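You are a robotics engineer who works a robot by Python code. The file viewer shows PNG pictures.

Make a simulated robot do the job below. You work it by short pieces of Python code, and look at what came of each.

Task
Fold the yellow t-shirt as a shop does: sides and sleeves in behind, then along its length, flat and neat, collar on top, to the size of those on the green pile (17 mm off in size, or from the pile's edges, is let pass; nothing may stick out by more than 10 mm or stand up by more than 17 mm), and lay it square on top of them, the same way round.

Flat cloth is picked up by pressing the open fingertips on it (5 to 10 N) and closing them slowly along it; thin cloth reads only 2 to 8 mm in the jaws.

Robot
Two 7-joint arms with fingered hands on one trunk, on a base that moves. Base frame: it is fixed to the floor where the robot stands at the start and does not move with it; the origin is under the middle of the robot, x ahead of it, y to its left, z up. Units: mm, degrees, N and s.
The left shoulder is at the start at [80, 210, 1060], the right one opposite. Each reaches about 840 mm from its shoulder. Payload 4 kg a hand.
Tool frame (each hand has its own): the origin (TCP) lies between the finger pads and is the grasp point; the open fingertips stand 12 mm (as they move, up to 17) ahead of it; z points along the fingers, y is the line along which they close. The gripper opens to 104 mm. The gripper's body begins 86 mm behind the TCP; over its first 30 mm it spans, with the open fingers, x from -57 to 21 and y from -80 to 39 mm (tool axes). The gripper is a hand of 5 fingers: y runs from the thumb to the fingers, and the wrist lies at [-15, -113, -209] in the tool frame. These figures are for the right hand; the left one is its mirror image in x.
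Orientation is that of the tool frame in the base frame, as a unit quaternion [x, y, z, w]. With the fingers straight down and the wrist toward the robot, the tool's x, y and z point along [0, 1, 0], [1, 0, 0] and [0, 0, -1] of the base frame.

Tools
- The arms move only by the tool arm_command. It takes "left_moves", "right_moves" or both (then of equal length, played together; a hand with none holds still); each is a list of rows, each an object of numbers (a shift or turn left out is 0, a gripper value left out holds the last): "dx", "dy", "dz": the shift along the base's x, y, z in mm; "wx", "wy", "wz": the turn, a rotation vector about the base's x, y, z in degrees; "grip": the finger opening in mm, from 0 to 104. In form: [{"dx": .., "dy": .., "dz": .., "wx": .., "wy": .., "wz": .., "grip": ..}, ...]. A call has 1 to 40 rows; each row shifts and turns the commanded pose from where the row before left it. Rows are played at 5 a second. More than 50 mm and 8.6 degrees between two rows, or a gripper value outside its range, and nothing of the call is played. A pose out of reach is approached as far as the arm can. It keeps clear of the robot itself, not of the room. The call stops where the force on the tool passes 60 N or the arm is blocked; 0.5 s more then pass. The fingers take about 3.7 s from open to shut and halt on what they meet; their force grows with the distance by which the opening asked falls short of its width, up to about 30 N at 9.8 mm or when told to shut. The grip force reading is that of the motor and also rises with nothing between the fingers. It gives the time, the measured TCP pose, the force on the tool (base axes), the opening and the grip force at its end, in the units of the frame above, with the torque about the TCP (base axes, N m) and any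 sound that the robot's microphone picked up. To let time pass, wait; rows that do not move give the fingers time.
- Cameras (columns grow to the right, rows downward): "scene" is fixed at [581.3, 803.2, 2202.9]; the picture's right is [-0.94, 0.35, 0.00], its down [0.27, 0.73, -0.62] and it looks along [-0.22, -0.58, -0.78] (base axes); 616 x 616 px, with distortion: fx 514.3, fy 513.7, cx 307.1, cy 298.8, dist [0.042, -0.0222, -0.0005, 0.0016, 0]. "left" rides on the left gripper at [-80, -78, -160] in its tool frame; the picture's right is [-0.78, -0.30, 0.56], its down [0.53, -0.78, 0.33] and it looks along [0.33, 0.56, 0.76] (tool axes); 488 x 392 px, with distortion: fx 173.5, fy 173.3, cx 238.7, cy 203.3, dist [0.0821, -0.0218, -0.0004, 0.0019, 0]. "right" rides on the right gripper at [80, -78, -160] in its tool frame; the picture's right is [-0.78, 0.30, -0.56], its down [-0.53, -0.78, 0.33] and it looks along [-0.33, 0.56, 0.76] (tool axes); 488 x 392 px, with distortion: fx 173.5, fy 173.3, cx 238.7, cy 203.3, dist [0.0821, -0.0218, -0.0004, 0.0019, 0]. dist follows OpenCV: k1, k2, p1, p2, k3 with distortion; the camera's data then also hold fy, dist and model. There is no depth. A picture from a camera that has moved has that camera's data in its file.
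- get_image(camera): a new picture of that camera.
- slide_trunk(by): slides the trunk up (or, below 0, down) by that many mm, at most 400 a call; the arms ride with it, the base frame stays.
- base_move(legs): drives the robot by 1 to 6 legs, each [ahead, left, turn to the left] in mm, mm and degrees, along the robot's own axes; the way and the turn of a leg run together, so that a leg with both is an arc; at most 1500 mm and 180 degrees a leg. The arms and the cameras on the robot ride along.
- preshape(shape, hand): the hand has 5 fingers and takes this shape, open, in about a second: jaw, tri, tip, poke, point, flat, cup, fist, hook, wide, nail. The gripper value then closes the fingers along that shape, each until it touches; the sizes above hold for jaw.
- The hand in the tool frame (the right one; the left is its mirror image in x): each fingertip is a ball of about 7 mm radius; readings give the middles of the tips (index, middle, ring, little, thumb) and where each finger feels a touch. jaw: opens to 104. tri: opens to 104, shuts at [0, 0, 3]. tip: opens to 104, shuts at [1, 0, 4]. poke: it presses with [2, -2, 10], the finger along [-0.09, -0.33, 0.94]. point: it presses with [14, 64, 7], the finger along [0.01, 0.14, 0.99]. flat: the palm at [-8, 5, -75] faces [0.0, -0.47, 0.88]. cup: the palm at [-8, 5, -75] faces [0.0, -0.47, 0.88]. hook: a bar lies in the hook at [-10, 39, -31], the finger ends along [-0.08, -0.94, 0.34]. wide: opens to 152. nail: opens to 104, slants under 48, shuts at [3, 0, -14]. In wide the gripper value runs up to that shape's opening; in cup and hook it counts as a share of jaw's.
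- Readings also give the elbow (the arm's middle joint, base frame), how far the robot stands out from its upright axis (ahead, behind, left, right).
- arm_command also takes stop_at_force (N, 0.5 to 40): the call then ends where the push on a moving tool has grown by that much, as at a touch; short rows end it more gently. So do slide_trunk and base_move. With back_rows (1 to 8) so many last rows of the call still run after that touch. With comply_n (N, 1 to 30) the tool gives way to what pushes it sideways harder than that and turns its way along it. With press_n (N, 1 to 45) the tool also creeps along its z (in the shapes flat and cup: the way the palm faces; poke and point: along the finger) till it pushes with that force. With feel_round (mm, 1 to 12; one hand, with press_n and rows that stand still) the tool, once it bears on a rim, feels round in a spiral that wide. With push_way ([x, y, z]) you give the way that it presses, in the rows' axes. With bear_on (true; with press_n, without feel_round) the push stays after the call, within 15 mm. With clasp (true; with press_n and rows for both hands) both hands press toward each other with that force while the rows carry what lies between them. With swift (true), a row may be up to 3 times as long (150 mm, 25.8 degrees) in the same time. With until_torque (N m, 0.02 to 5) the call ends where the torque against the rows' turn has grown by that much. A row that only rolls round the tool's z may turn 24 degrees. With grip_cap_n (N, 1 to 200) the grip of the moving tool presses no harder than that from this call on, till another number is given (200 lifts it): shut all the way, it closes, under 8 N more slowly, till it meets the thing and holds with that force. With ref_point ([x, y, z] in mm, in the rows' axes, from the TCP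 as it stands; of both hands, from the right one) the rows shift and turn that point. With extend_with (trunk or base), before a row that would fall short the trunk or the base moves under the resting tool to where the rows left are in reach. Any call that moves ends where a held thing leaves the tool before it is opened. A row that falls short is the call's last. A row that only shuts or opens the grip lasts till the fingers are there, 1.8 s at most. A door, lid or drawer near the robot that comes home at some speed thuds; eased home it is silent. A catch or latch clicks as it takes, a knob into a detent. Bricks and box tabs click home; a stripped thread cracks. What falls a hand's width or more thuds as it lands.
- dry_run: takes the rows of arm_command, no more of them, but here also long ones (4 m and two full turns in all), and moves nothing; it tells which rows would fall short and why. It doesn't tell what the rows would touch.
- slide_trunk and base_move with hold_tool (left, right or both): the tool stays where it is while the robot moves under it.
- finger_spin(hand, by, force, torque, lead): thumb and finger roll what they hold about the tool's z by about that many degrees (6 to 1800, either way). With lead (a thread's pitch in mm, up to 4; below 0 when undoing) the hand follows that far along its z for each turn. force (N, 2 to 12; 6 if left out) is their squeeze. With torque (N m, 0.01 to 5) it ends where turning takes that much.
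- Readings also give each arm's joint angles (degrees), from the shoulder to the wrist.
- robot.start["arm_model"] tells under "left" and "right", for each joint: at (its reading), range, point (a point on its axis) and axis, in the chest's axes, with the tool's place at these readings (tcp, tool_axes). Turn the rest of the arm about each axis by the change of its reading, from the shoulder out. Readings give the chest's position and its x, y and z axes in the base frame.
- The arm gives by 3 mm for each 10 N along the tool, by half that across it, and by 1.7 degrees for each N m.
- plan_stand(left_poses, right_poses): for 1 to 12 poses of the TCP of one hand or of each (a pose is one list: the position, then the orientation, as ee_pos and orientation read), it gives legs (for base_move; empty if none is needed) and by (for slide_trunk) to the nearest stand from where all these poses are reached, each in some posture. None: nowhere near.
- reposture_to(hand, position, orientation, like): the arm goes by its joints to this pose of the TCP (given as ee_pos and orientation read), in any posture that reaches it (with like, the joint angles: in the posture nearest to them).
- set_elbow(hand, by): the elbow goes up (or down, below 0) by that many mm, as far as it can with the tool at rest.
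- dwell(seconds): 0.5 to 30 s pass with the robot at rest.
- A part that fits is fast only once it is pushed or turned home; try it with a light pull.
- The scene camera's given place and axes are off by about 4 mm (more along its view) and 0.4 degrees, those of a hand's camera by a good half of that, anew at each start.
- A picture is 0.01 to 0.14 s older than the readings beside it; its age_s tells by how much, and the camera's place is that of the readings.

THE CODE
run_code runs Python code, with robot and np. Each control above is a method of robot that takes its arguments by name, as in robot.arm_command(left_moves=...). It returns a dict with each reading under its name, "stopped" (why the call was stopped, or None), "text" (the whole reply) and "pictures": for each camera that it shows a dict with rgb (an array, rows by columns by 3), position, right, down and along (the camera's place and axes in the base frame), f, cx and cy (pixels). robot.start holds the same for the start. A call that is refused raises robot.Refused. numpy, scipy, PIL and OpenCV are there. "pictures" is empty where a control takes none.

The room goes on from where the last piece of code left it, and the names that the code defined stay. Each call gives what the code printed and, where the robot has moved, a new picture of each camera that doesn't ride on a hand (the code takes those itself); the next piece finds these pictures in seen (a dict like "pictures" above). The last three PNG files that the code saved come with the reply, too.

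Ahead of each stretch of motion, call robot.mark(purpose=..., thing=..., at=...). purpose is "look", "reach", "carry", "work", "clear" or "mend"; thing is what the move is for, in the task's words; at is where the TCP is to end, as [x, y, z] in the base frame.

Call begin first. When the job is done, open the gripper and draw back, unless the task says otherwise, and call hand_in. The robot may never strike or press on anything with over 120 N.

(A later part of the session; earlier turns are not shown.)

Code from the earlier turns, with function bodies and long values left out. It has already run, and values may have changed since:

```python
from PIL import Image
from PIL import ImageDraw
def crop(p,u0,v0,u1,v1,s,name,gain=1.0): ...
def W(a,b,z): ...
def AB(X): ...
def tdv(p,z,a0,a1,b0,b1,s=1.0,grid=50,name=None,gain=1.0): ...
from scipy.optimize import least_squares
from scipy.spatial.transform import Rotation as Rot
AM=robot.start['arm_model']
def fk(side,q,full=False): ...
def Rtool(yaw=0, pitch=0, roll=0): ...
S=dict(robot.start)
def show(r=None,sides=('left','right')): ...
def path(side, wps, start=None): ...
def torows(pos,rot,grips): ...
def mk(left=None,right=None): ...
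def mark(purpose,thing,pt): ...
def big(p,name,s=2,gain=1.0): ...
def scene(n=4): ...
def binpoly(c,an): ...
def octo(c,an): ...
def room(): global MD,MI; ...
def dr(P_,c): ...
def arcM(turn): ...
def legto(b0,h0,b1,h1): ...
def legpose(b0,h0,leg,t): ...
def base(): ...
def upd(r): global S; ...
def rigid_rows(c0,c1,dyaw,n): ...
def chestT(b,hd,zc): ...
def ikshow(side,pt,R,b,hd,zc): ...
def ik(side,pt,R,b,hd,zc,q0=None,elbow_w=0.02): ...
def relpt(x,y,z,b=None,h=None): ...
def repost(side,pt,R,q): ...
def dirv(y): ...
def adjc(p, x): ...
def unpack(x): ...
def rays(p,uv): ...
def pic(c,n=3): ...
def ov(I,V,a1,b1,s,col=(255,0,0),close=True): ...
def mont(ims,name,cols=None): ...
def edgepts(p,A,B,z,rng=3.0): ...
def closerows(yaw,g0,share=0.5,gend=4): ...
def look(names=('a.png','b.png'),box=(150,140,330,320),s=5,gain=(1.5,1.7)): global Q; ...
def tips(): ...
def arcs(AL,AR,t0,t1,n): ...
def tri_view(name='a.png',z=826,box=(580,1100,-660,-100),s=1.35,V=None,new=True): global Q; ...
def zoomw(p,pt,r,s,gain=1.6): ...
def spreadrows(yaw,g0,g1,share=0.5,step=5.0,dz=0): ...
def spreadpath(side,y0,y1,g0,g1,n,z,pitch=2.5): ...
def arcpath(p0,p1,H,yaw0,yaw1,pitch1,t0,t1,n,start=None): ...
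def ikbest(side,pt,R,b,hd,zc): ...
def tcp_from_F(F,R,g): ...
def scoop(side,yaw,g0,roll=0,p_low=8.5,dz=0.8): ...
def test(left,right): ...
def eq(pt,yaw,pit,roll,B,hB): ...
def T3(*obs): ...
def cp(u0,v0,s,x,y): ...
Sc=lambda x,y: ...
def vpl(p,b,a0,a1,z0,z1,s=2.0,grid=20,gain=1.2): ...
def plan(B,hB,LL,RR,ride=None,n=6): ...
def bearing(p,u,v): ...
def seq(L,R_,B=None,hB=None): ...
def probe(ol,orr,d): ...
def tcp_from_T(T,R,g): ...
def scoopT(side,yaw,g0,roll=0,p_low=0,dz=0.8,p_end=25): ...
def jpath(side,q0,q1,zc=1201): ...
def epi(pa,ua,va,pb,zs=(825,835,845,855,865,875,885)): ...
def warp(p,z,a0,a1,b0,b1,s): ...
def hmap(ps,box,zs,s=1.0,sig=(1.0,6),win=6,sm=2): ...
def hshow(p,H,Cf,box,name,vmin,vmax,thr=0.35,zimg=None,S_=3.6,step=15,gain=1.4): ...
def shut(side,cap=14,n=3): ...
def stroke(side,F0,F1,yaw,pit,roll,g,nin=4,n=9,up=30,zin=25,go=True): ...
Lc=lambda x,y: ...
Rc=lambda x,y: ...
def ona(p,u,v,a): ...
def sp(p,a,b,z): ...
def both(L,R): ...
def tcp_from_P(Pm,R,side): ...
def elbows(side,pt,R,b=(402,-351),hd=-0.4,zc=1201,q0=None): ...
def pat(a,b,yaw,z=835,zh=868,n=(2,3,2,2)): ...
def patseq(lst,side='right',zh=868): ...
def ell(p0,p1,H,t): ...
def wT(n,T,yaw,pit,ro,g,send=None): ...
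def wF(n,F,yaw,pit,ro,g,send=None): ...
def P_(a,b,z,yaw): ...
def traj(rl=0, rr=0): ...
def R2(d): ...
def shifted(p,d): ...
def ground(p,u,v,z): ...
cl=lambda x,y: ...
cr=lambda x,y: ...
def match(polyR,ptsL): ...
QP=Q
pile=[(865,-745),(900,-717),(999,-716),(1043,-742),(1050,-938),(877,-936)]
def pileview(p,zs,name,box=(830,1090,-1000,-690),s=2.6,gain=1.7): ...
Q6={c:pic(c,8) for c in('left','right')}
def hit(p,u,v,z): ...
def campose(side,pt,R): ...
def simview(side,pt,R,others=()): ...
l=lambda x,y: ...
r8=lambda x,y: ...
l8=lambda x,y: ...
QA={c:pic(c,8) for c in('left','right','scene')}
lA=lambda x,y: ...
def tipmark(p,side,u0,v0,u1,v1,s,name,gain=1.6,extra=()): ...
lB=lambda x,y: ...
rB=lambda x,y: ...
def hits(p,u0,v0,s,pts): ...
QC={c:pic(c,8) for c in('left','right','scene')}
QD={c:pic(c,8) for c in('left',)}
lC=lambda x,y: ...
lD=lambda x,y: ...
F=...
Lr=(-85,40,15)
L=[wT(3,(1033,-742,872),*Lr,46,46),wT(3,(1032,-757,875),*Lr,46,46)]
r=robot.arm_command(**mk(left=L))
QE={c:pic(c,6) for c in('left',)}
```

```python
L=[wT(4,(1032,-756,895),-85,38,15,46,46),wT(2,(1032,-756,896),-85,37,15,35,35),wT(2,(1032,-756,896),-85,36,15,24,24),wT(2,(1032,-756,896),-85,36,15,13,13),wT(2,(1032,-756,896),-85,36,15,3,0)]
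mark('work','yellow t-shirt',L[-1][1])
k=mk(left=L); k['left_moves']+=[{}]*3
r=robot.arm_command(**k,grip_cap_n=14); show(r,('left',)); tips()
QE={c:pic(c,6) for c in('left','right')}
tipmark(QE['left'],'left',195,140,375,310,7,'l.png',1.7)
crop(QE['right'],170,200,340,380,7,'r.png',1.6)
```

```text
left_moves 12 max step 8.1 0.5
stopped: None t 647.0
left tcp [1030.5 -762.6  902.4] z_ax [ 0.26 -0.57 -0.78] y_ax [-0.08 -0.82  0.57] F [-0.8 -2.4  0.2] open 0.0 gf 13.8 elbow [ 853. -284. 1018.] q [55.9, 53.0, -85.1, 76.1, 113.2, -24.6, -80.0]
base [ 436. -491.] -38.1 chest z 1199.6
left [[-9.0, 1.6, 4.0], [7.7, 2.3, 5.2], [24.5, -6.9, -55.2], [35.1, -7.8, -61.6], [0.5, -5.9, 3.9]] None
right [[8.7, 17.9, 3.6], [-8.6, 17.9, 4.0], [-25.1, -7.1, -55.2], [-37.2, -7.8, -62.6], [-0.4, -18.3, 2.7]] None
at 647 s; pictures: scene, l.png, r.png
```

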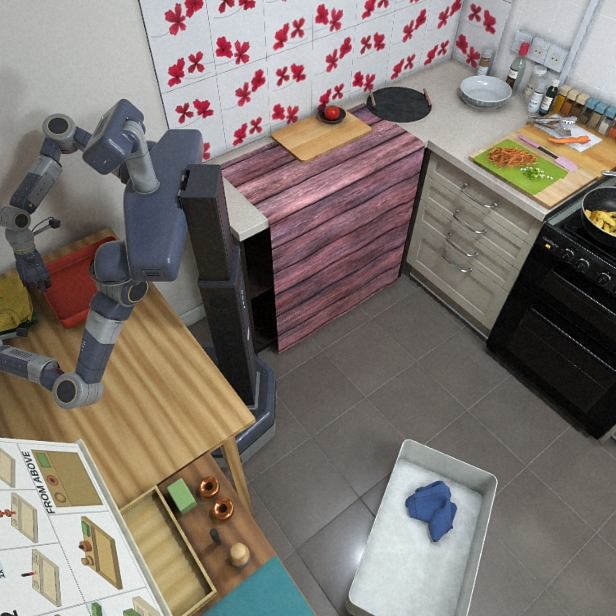

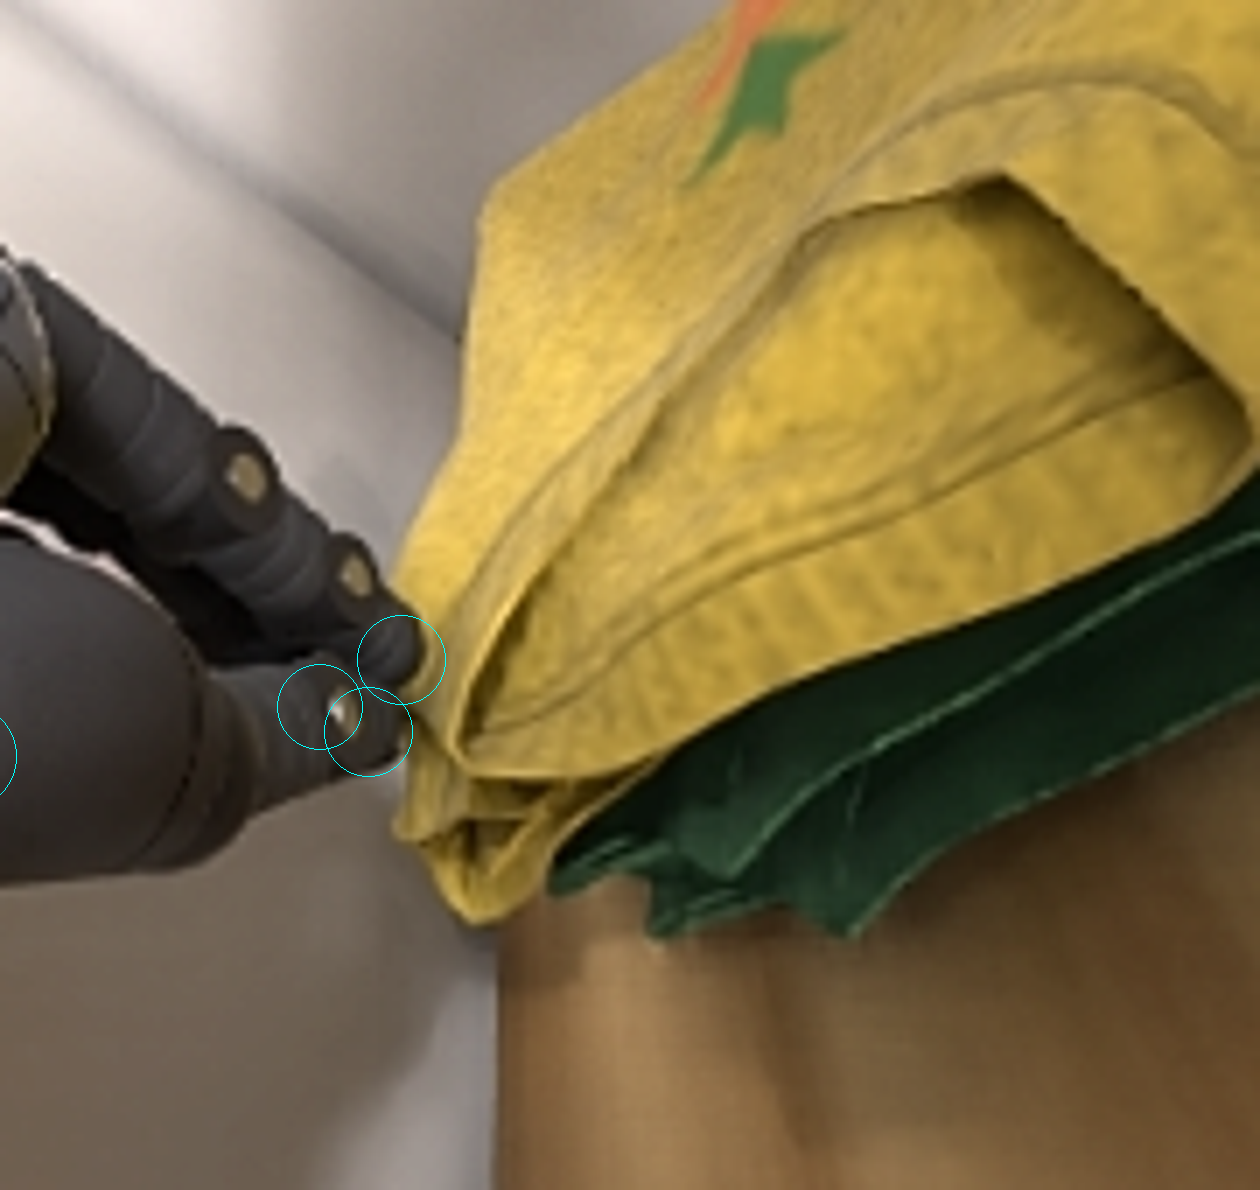

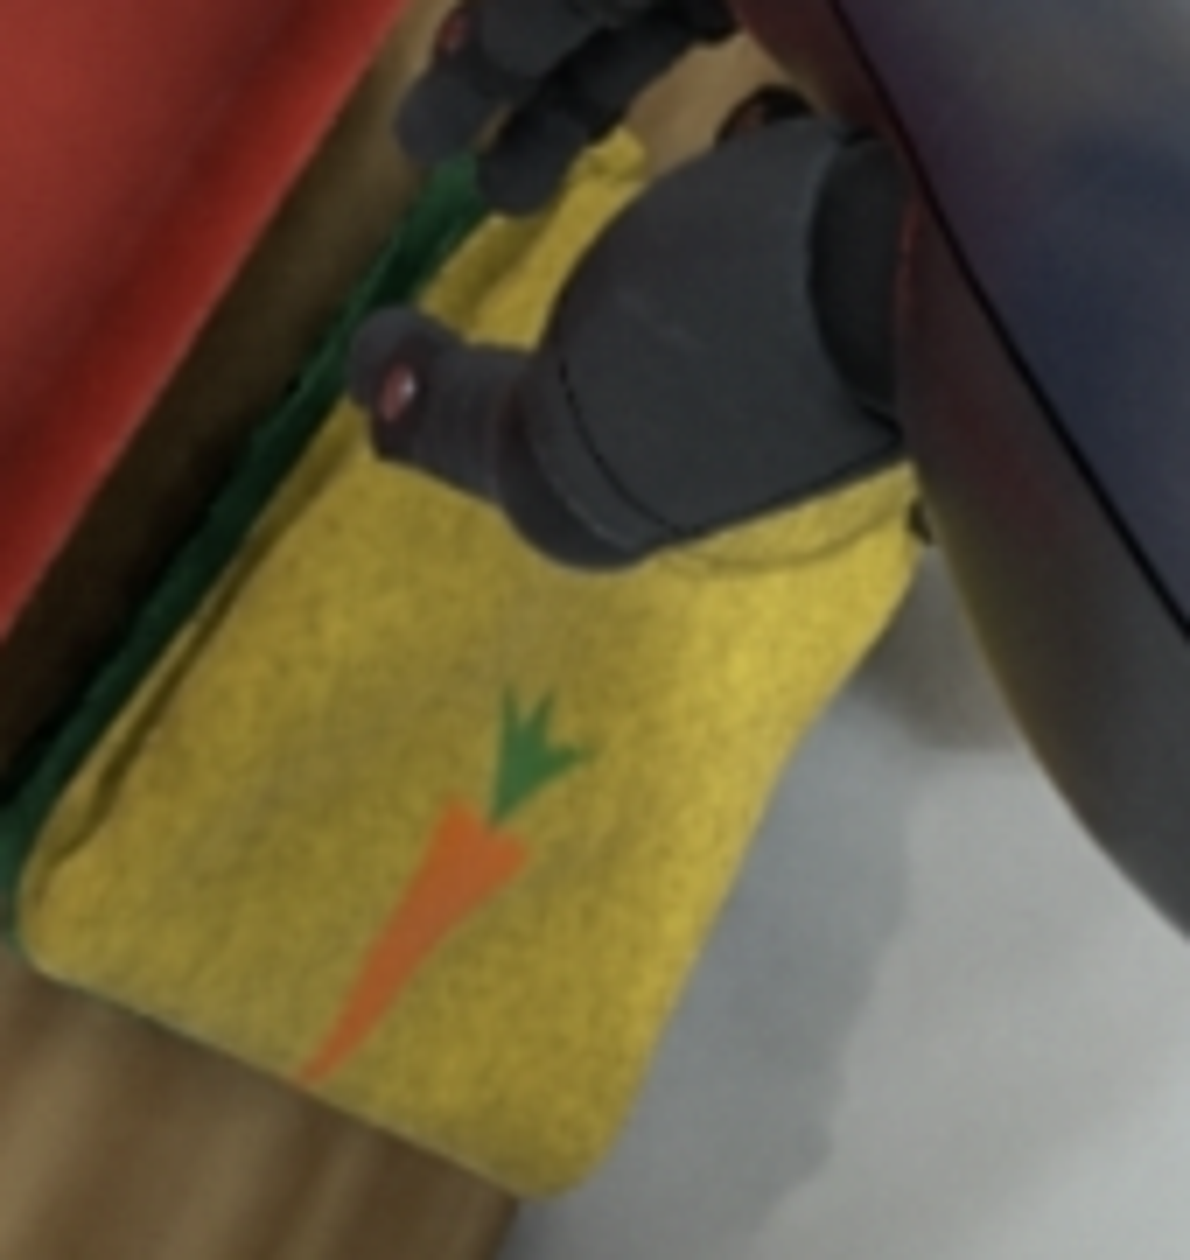

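```python
Qp=QE
L=[(4,(1031,-750,901),Rtool(-85,36,15))]
r=robot.arm_command(**mk(left=L)); show(r,('left',)); tips()
QE={c:pic(c,6) for c in('left','right')}
tipmark(QE['left'],'left',195,140,375,310,7,'l.png',1.7)
ims=[]
for p in (Qp['right'],QE['right']):
    I=tdv(p,886,810,1090,-1000,-690,2.6,grid=20,gain=1.6); d=ImageDraw.Draw(I); d.line([((-690-b)*2.6,(1090-a)*2.6) for a,b in pile+pile[:1]],fill=(255,0,0)); ims.append(I)
mont(ims,'a.png',2)
```

```text
left_moves 4 max step 3.8 0.1
stopped: None t 648.7
left tcp [1031.2 -749.4  900.9] z_ax [ 0.26 -0.57 -0.78] y_ax [-0.08 -0.82  0.57] F [-1.  -2.7 -0.6] open 0.0 gf 2.8 elbow [ 847. -275. 1016.] q [58.4, 52.5, -85.5, 77.3, 112.7, -25.9, -80.4]
base [ 436. -491.] -38.1 chest z 1199.6
left [[-9.4, 3.9, 4.2], [10.5, 1.5, 5.2], [25.2, -5.3, -61.8], [36.4, -7.2, -66.5], [-0.8, -4.3, 3.0]] None
right [[8.7, 17.9, 3.6], [-8.6, 17.9, 4.0], [-25.1, -7.1, -55.2], [-37.2, -7.8, -62.6], [-0.4, -18.3, 2.7]] None
at 649 s; pictures: scene, l.png, a.png
```

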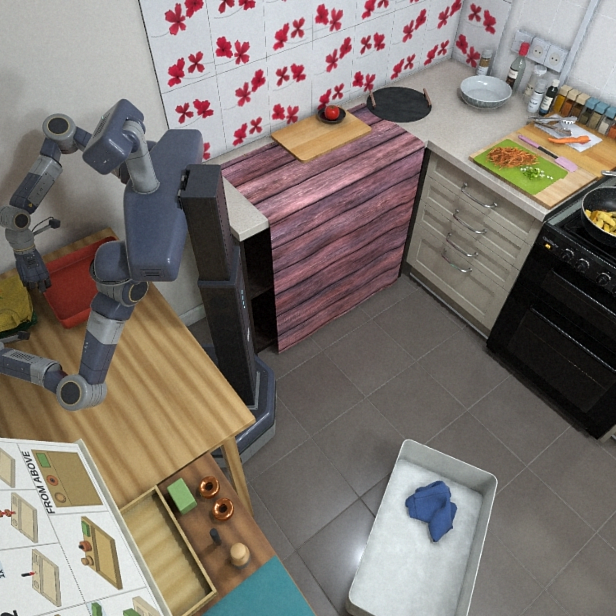

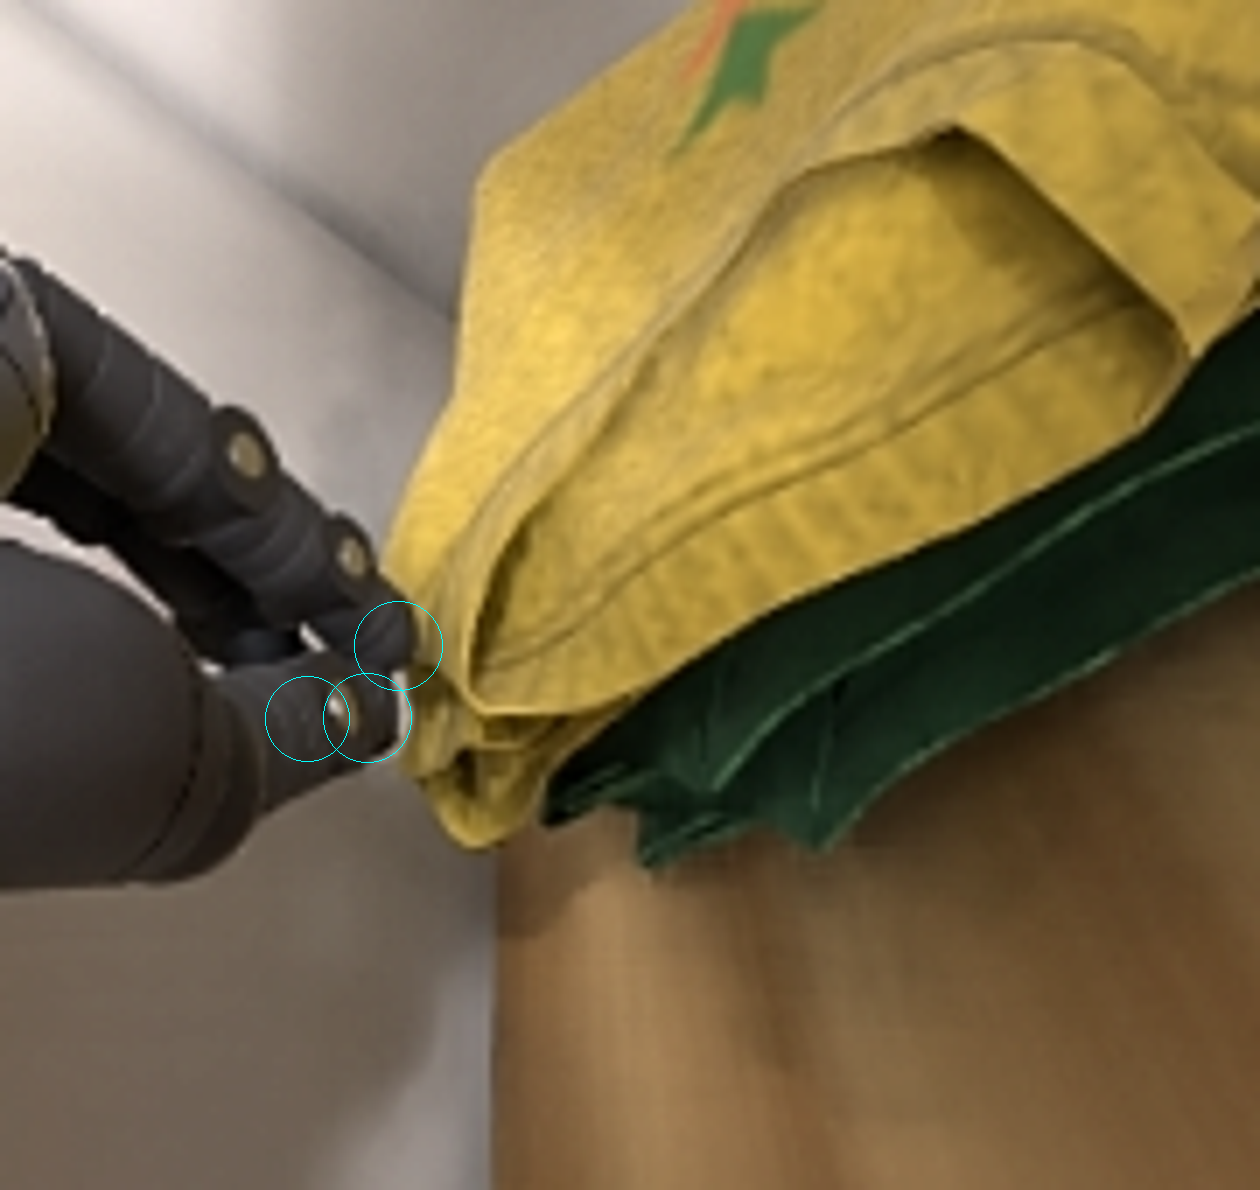

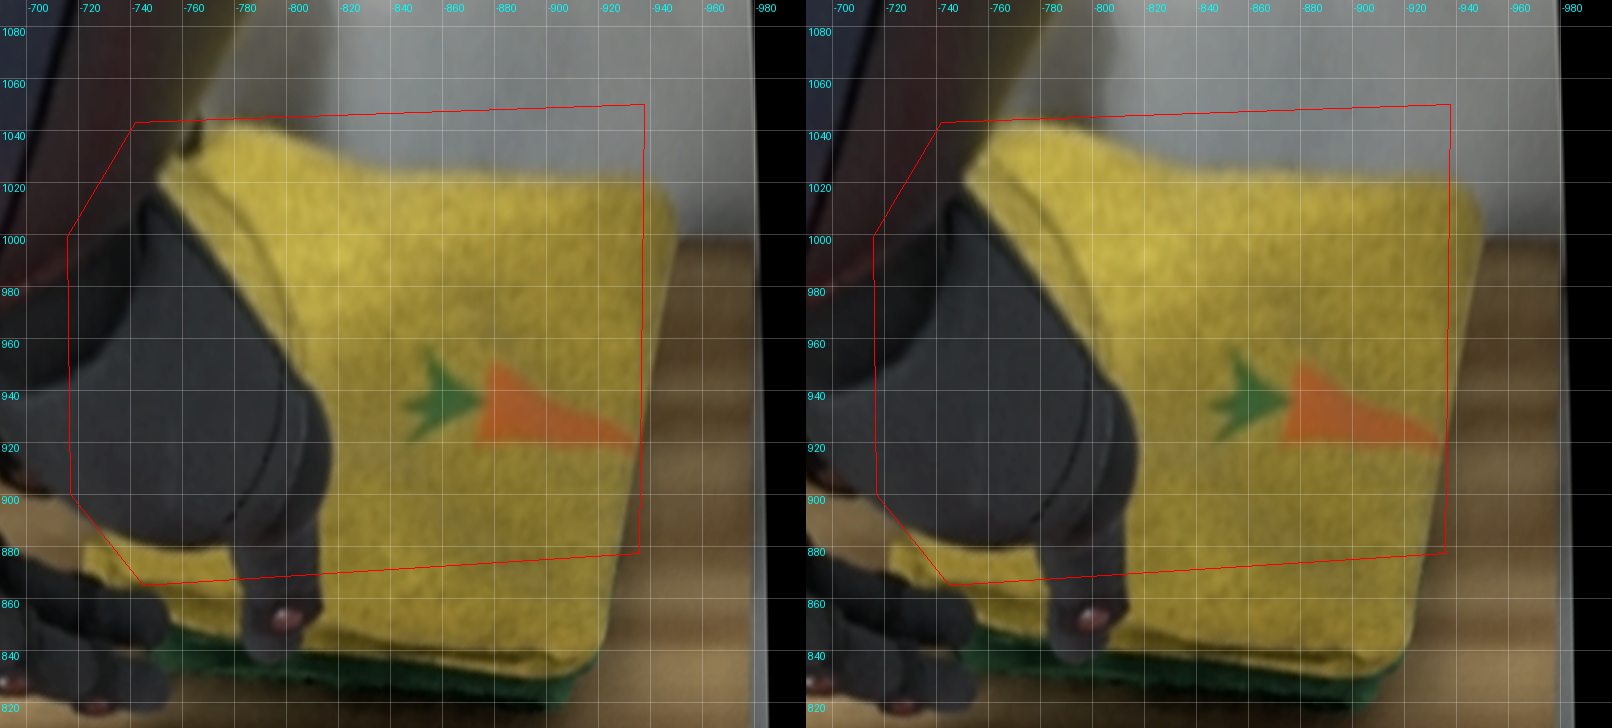

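```python
QE={c:pic(c,8) for c in('left','right','scene')}
ims=[]
for p in (QC['right'],QE['right']):
    crop(p,150,200,340,385,4,'t.png',1.9); ims.append(Image.open('t.png').copy())
mont(ims,'r.png',2)
ims=[]
for p in (QC['scene'],QE['scene']):
    crop(p,0,260,60,345,10,'t.png',1.5); ims.append(Image.open('t.png').copy())
mont(ims,'s.png',2)
tipmark(QE['left'],'left',215,100,435,290,6,'l.png',1.8,extra=[(1004,-720,851),(905,-720,854),(905,-726,831),(1005,-729,830),(1017,-724,890),(1040,-724,867),(923,-716,874),(882,-720,869)])
```

```text
at 649 s; pictures: t.png, s.png, l.png
```

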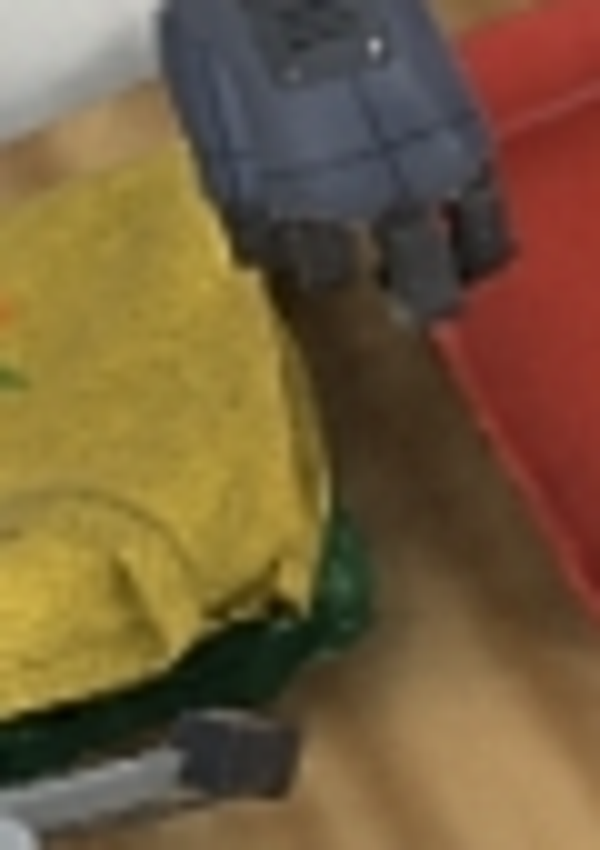

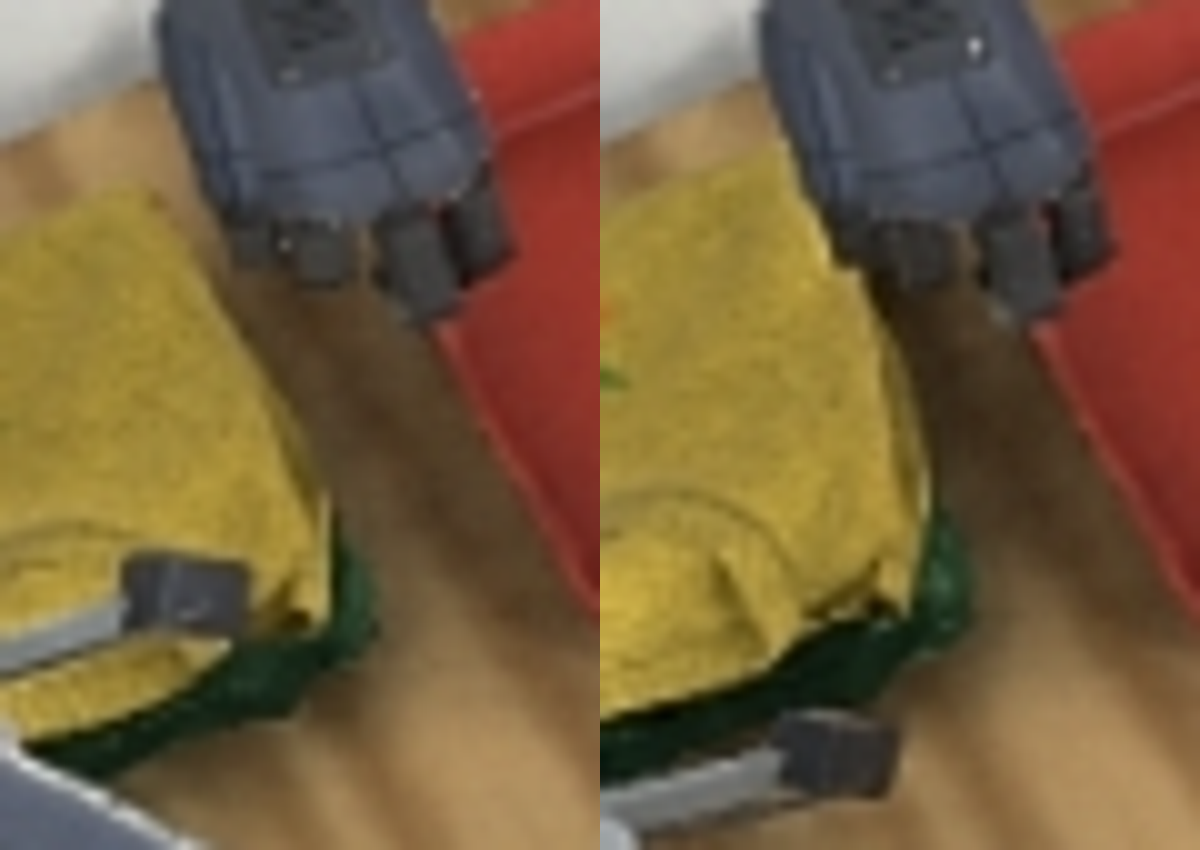

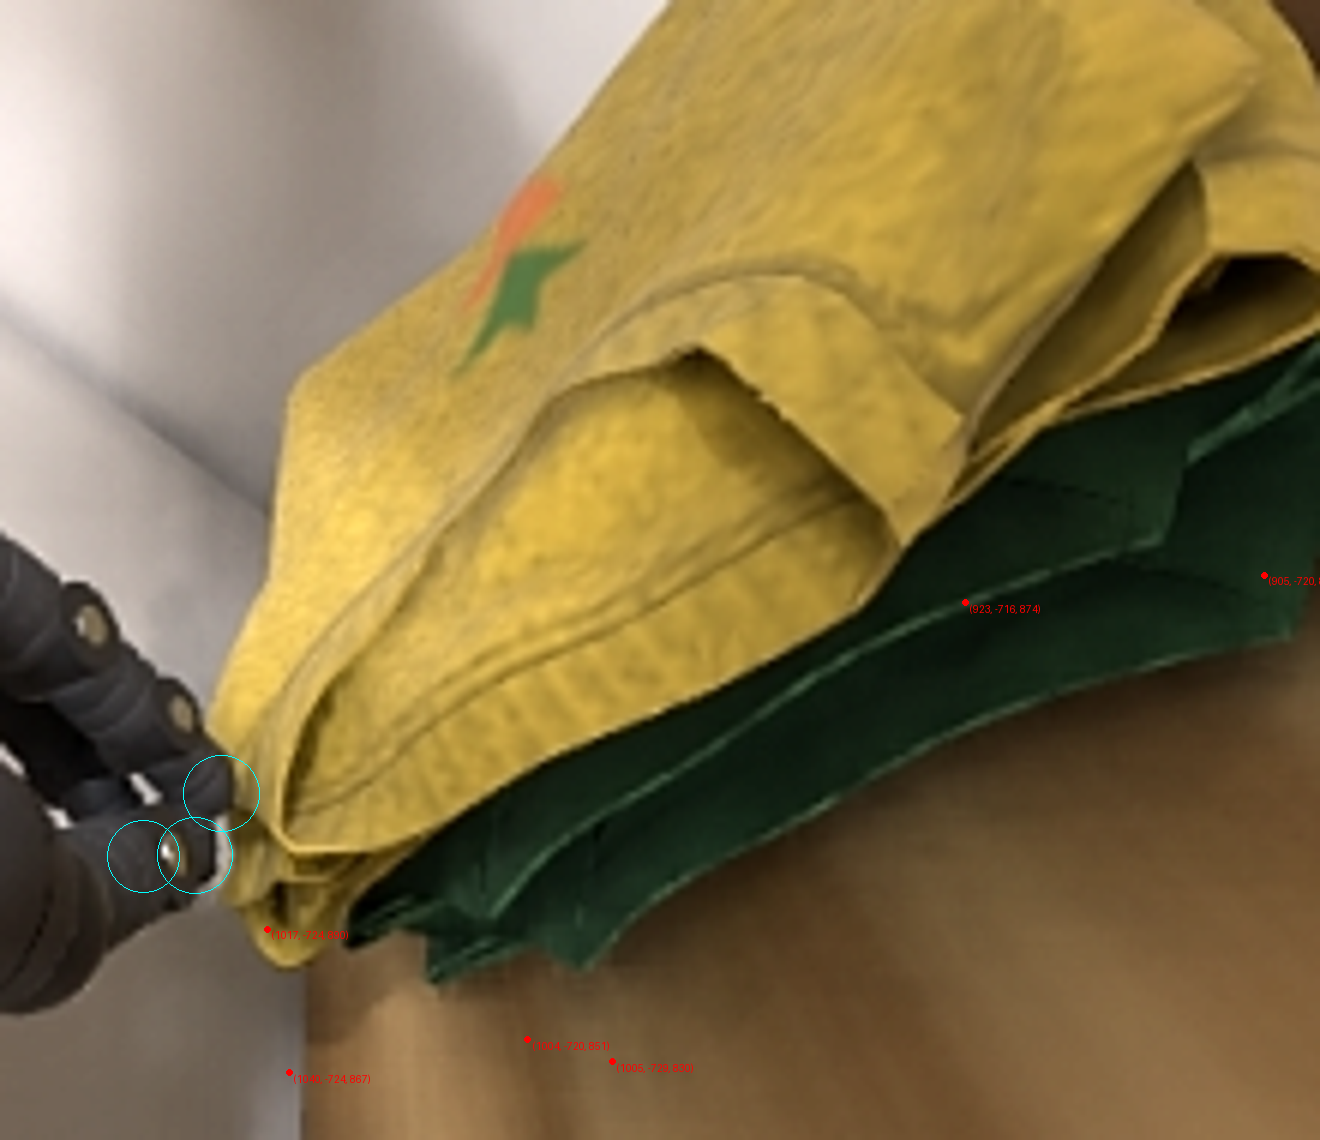

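```python
hits(QE['left'],215,100,6,dict(gtipF=(493,918,851),gtipN=(1160,543,854),gtipN2=(1288,637,831),gtipF2=(587,968,830),fartip=(285,845,887),farhem=(290,966,862),neartip=(900,545,874),nearsh=(1258,70,880),leafF=(455,378,888),leafN=(585,242,889),farfold=(295,385,904)))
Image.open('r.png').save('r2.png')
```

```text
gtipF [1006. -745.  851.]
  gtipN [ 907. -731.  854.]
  gtipN2 [ 906. -734.  831.]
  gtipF2 [1004. -748.  830.]
  fartip [1017. -745.  887.]
  farhem [1046. -754.  862.]
  neartip [ 923. -730.  874.]
  nearsh [ 871. -750.  880.]
  leafF [ 958. -859.  888.]
  leafN [ 921. -854.  889.]
  farfold [ 999. -925.  904.]
at 649 s; pictures: r2.png
```

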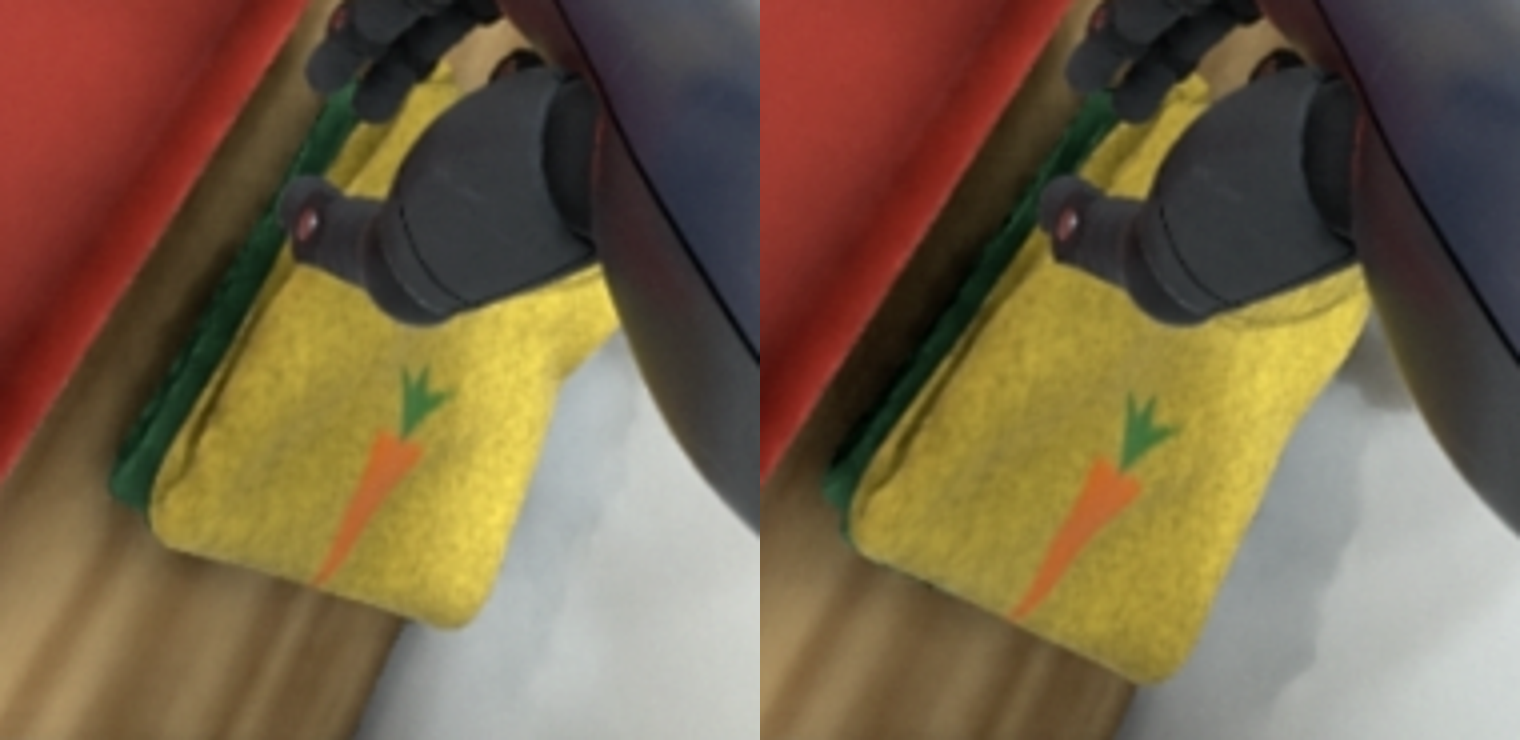

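```python
print(AB(QP['left']['position']),AB(QP['right']['position']))
ims=[]
for c in('left','right'):
    ims.append(tdv(QP[c],852,840,1070,-830,-690,5,grid=20,gain=2.4))
mont(ims,'a.png',2)
crop(Q6['left'],330,150,430,240,12,'l.png',2.4)
crop(QA['left'],320,150,400,225,14,'l0.png',2.6)
```

```text
[ 920.23834547 -831.99589452 1179.61682633] [ 785.15087653 -919.81117422 1233.85391659]
at 649 s; pictures: a.png, l.png, l0.png
```

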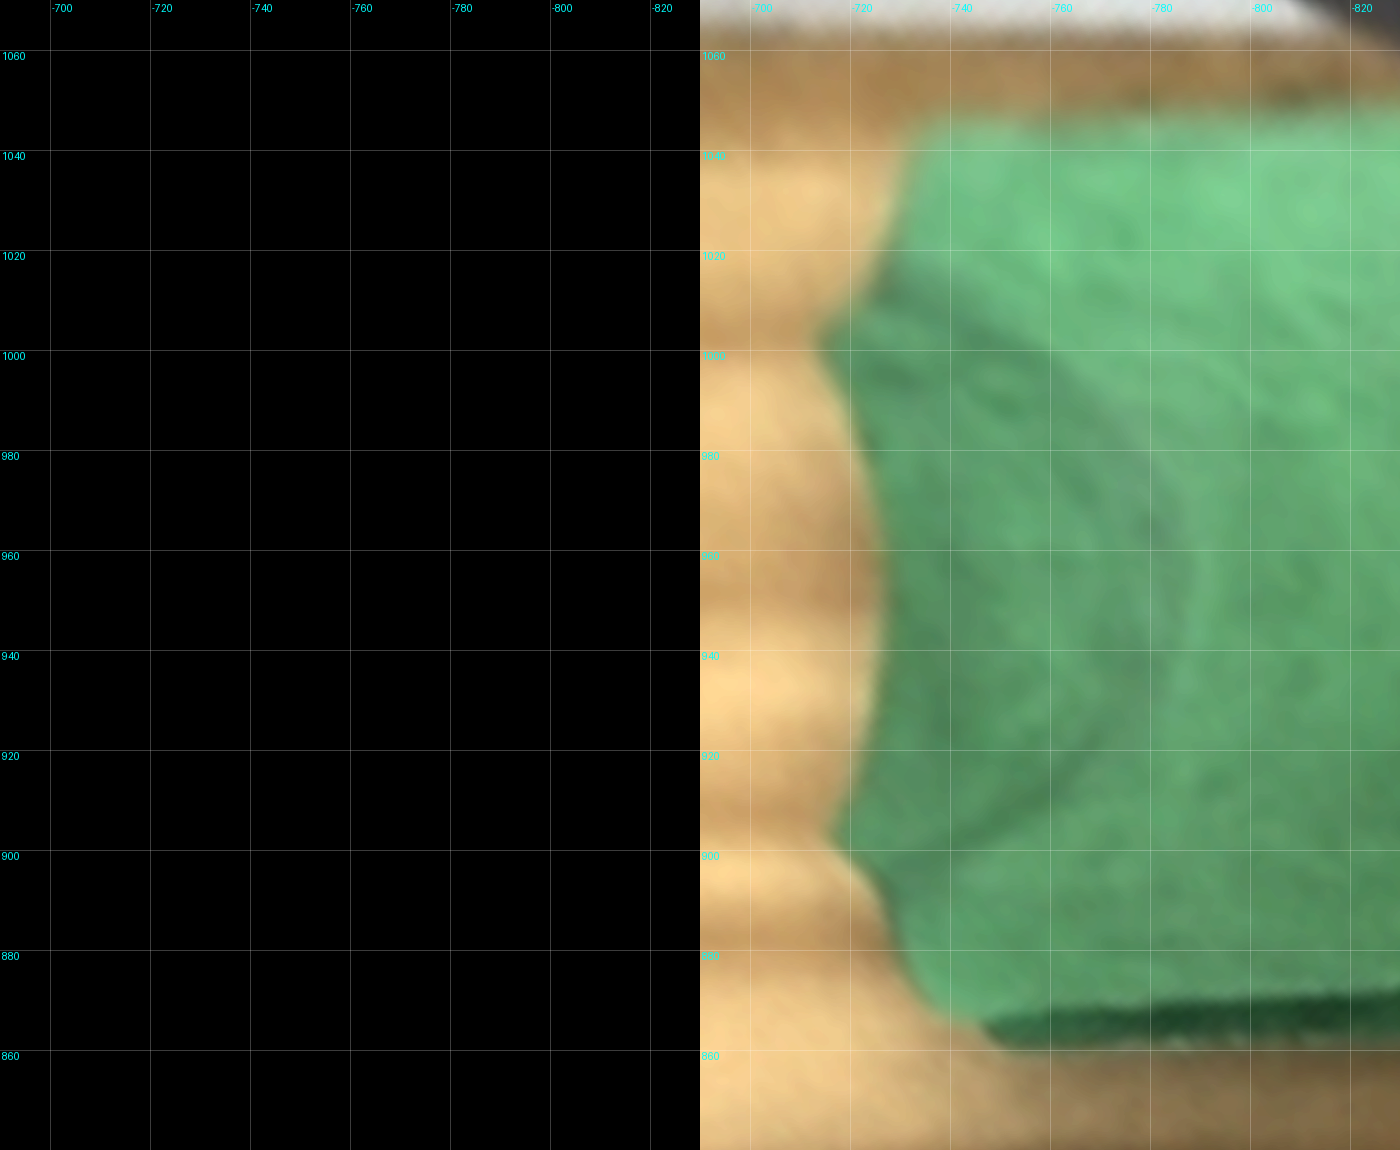

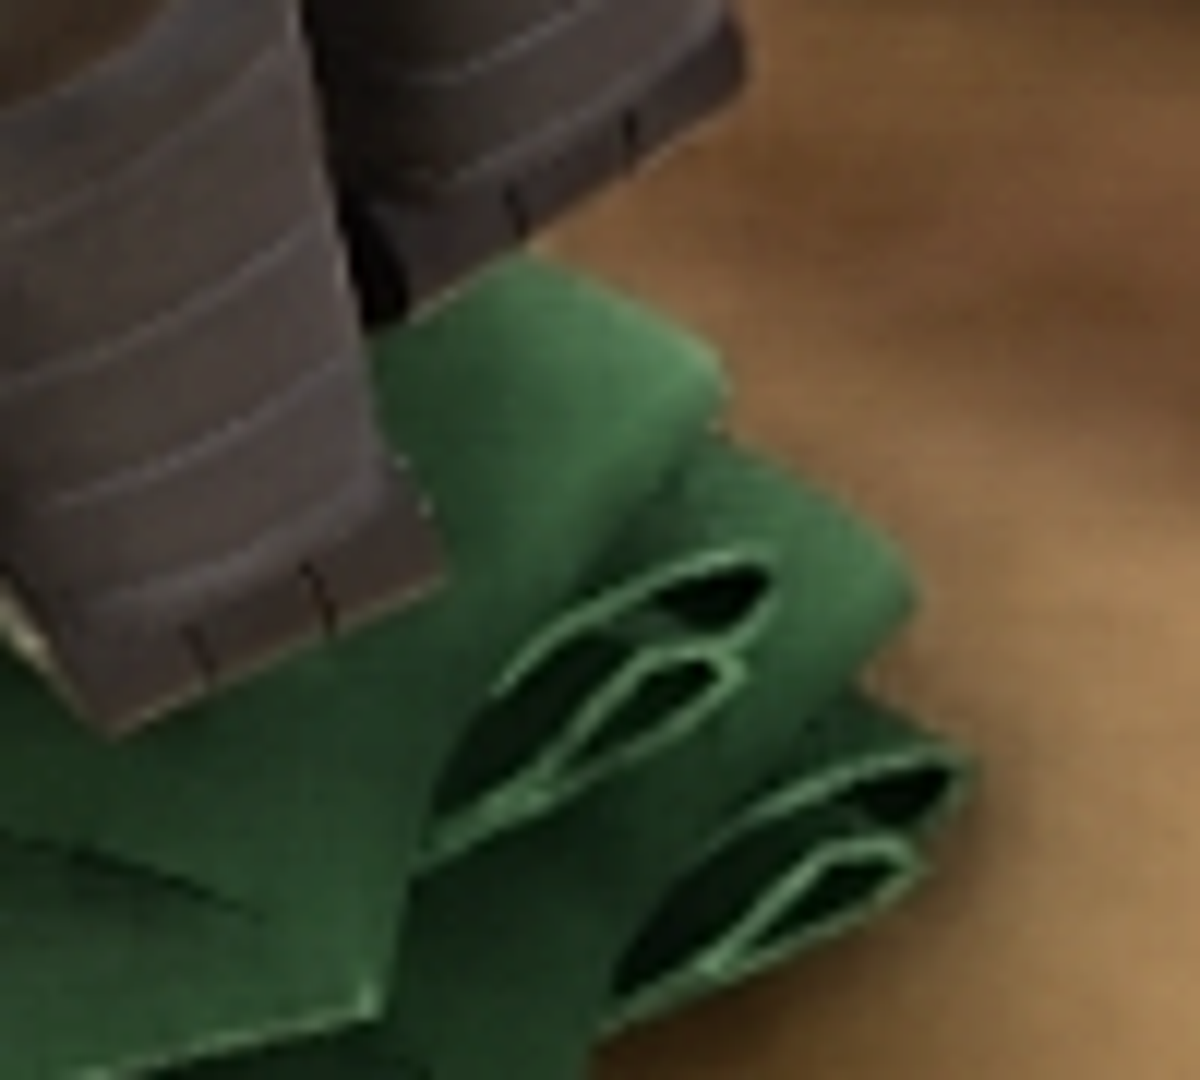

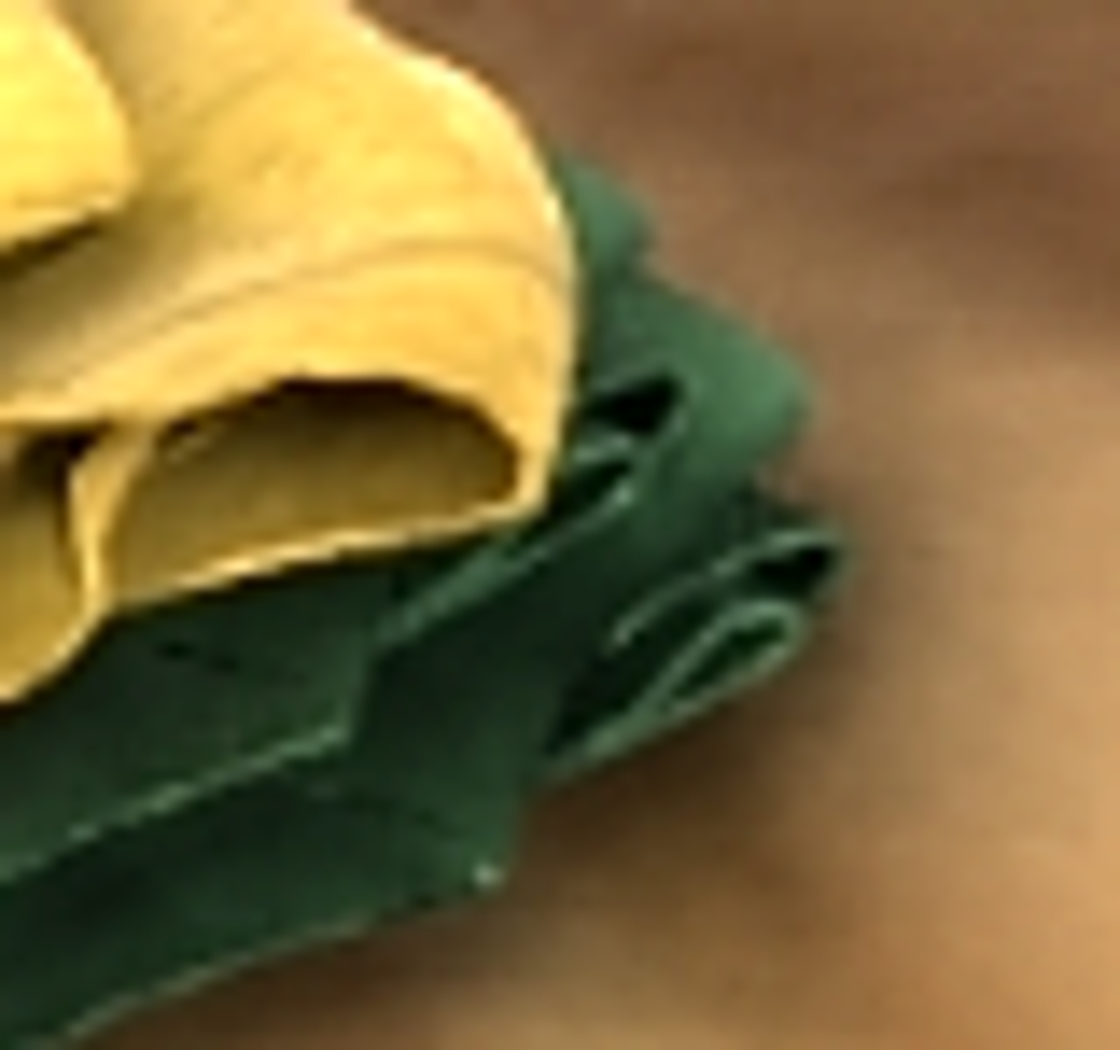

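```python
a6=lambda x,y:(Q6['left'],*cp(330,150,12,x,y)); aA=lambda x,y:(QA['left'],*cp(320,150,14,x,y))
for nm,o in dict(topsh=(a6(725,385),aA(650,228)),tophem=(a6(775,565),aA(682,385)),toptip=(a6(375,1010),aA(345,738)),lowsh=(a6(915,595),aA(812,400)),lowhem=(a6(970,765),aA(845,548))).items(): print(nm,T3(*o))
for nm,(x,y,z) in dict(topsh=(725,385,856),tophem=(775,565,850),toptip=(375,1010,854),lowsh=(915,595,835),lowhem=(970,765,829)).items():
    u,v=cp(330,150,12,x,y); print(nm,[hit(Q6['left'],u,v,zz).round() for zz in (z-3,z,z+3)])
```

```text
topsh (array([ 869., -742.,  862.]), [0.2, 0.2])
tophem (array([ 873., -740.,  851.]), [0.6, 0.6])
toptip (array([ 906., -723.,  850.]), [0.5, 0.5])
lowsh (array([ 867., -745.,  841.]), [0.1, 0.1])
lowhem (array([ 872., -742.,  830.]), [0.5, 0.5])
topsh [array([ 866., -756.,  853.]), array([ 867., -751.,  856.]), array([ 868., -747.,  859.])]
tophem [array([ 872., -746.,  847.]), array([ 873., -742.,  850.]), array([ 873., -738.,  853.])]
toptip [array([ 905., -722.,  851.]), array([ 905., -719.,  854.]), array([ 905., -716.,  857.])]
lowsh [array([ 865., -756.,  832.]), array([ 866., -752.,  835.]), array([ 866., -748.,  838.])]
lowhem [array([ 870., -746.,  826.]), array([ 871., -743.,  829.]), array([ 872., -740.,  832.])]
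at 649 s; pictures: none, as the robot has not moved
```

```python
def follow(side,wps):
    # minimum-change IK along the rows, to see where the elbow would go
    pos,rot,_=path(side,wps); pc,Rc_=chestT((436,-491),-38.1,S['chest position'][2]); q=np.array(S[side+'_joint angles'],float); lo,hi=np.array(AM[side]['range']).T
    out=[]
    for p,R in zip(pos[1:],rot.as_matrix()[1:]):
        tp=Rc_.T@(W(*p)-pc); tR=Rc_.T@R; q0=q.copy()
        def res(q):
            T,Rt,pts,_=fk(side,q,True); return np.r_[(T-tp),np.degrees(Rot.from_matrix(Rt@tR.T).as_rotvec())*3,0.02*(q-q0)]
        s=least_squares(res,np.clip(q,lo+.5,hi-.5),bounds=(lo,hi),max_nfev=40); q=s.x
        T,Rt,pts,_=fk(side,q,True); out.append((AB(Rc_@pts[3]+pc).round(),AB(Rc_@pts[5]+pc).round()))
    print(side,'q',q.round(),'elbow/wrist end',out[-1],'min b elbow',min(o[0][1] for o in out),'min z',min(o[0][2] for o in out))
for Rr in ((86,-24,-10),(75,-22,-8),(60,-20,-5)):
    R_=[wF(4,(935,-850,925),*Rr,24),wF(3,(950,-865,876),*Rr,24)]
    follow('right',R_); test(None,R_)
```

```text
right q [ -12.   85. -108.   15.  -59.   73.   77.] elbow/wrist end (array([ 627., -853., 1178.]), array([ 919., -897., 1123.])) min b elbow -933.0 min z 1178.0
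right_moves 7 max step 56.4 1.0
every row is in reach
right fingertips at the last pose, as now bent (base frame): [[1159.0, -540.0, 875.0], [1176.0, -536.0, 878.0], [1180.0, -533.0, 944.0], [1190.0, -529.0, 953.0], [1172.0, -571.0, 892.0]]
right q [ -12.   84. -108.   12.  -58.   73.   87.] elbow/wrist end (array([ 629., -850., 1177.]), array([ 920., -901., 1123.])) min b elbow -933.0 min z 1177.0
right_moves 7 max step 55.5 3.7
every row is in reach
right fingertips at the last pose, as now bent (base frame): [[1158.0, -538.0, 875.0], [1176.0, -537.0, 878.0], [1183.0, -538.0, 944.0], [1194.0, -536.0, 952.0], [1166.0, -572.0, 891.0]]
right q [ -12.   84. -109.   12.  -56.   72.  101.] elbow/wrist end (array([ 629., -851., 1177.]), array([ 919., -906., 1122.])) min b elbow -933.0 min z 1177.0
right_moves 7 max step 54.2 7.5
every row is in reach
right fingertips at the last pose, as now bent (base frame): [[1158.0, -536.0, 876.0], [1175.0, -540.0, 877.0], [1185.0, -545.0, 942.0], [1196.0, -546.0, 950.0], [1158.0, -571.0, 890.0]]
at 649 s; pictures: scene
```

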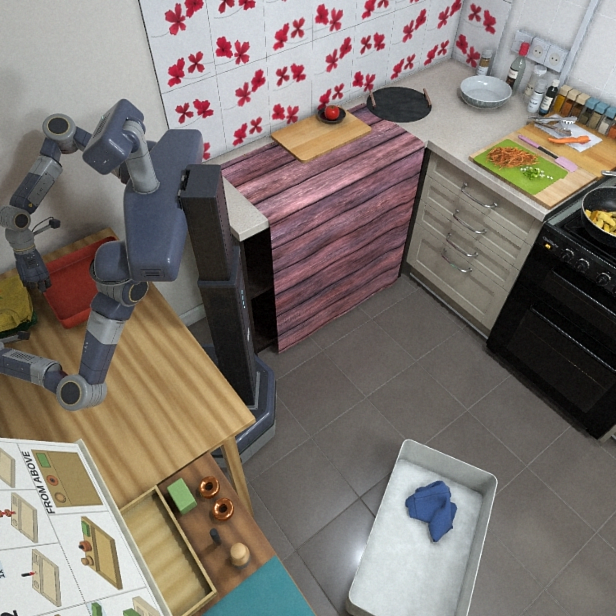

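```python
Rr=(84,-24,-15)
R_=[wF(5,(925,-845,930),*Rr,24),wF(3,(938,-858,884),*Rr,24)]
L=[wT(4,(1034,-728,903),-85,38,18,46,46),wT(4,(1038,-722,905),-85,40,20,46,46)]
follow('right',R_); test(L,R_)
mark('mend','yellow t-shirt',R_[-1][1])
r=robot.arm_command(**mk(left=L,right=R_)); show(r)
r=robot.arm_command(right_moves=[{}]*6,press_n=6,bear_on=True,push_way=[0,0,-1]); show(r,('right',)); tips()
QF={c:pic(c,8) for c in('left','right')}
tipmark(QF['left'],'left',205,125,385,285,8,'l.png',1.7)
crop(QF['right'],60,60,360,392,4,'r.png',1.6)
```

```text
right q [  -0.   88. -109.   38.  -62.   62.   89.] elbow/wrist end (array([ 593., -901., 1199.]), array([ 885., -887., 1128.])) min b elbow -938.0 min z 1199.0
left_moves 8 max step 7.6 0.9
right_moves 8 max step 42.4 1.6
every row is in reach

left_moves 8 max step 7.6 0.9
right_moves 8 max step 42.4 1.6
stopped: None t 651.5
left tcp [1032.6 -744.3  924.6] z_ax [ 0.32 -0.61 -0.73] y_ax [-0.15 -0.79  0.6 ] F [-0.5 -1.1 -0.2] open 46.4 gf 0.1 elbow [ 837. -269. 1008.] q [60.9, 50.6, -83.4, 80.3, 113.7, -26.8, -87.1]
right tcp [ 933.4 -872.7  894.9] z_ax [ 0.19 -0.43 -0.88] y_ax [ 0.2  0.9 -0.4] F [-1.  -0.4  0. ] open 23.4 gf 0.1 elbow [ 591. -911. 1205.] q [1.3, 89.6, -109.7, 42.7, -63.3, 60.3, 91.1]
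base [ 436. -491.] -38.1 chest z 1200.5
stopped: None t 653.2
right tcp [ 934.1 -872.2  886.6] z_ax [ 0.19 -0.43 -0.88] y_ax [ 0.2  0.9 -0.4] F [-1.1  1.1  3.2] open 19.1 gf 2.2 elbow [ 593. -910. 1199.] q [0.9, 88.5, -109.8, 41.8, -63.4, 59.7, 90.5]
base [ 436. -491.] -38.1 chest z 1200.5
left [[-9.0, 29.7, 4.4], [9.5, 31.2, 4.2], [25.3, -7.2, -54.9], [37.7, -7.7, -61.7], [0.6, -31.6, 3.4]] None
right [[7.9, 13.1, 1.7], [-8.9, 14.2, 3.1], [-24.9, -7.1, -60.6], [-36.3, -8.3, -66.0], [0.4, -12.5, 0.9]] None
at 653 s; pictures: scene, l.png, r.png
```

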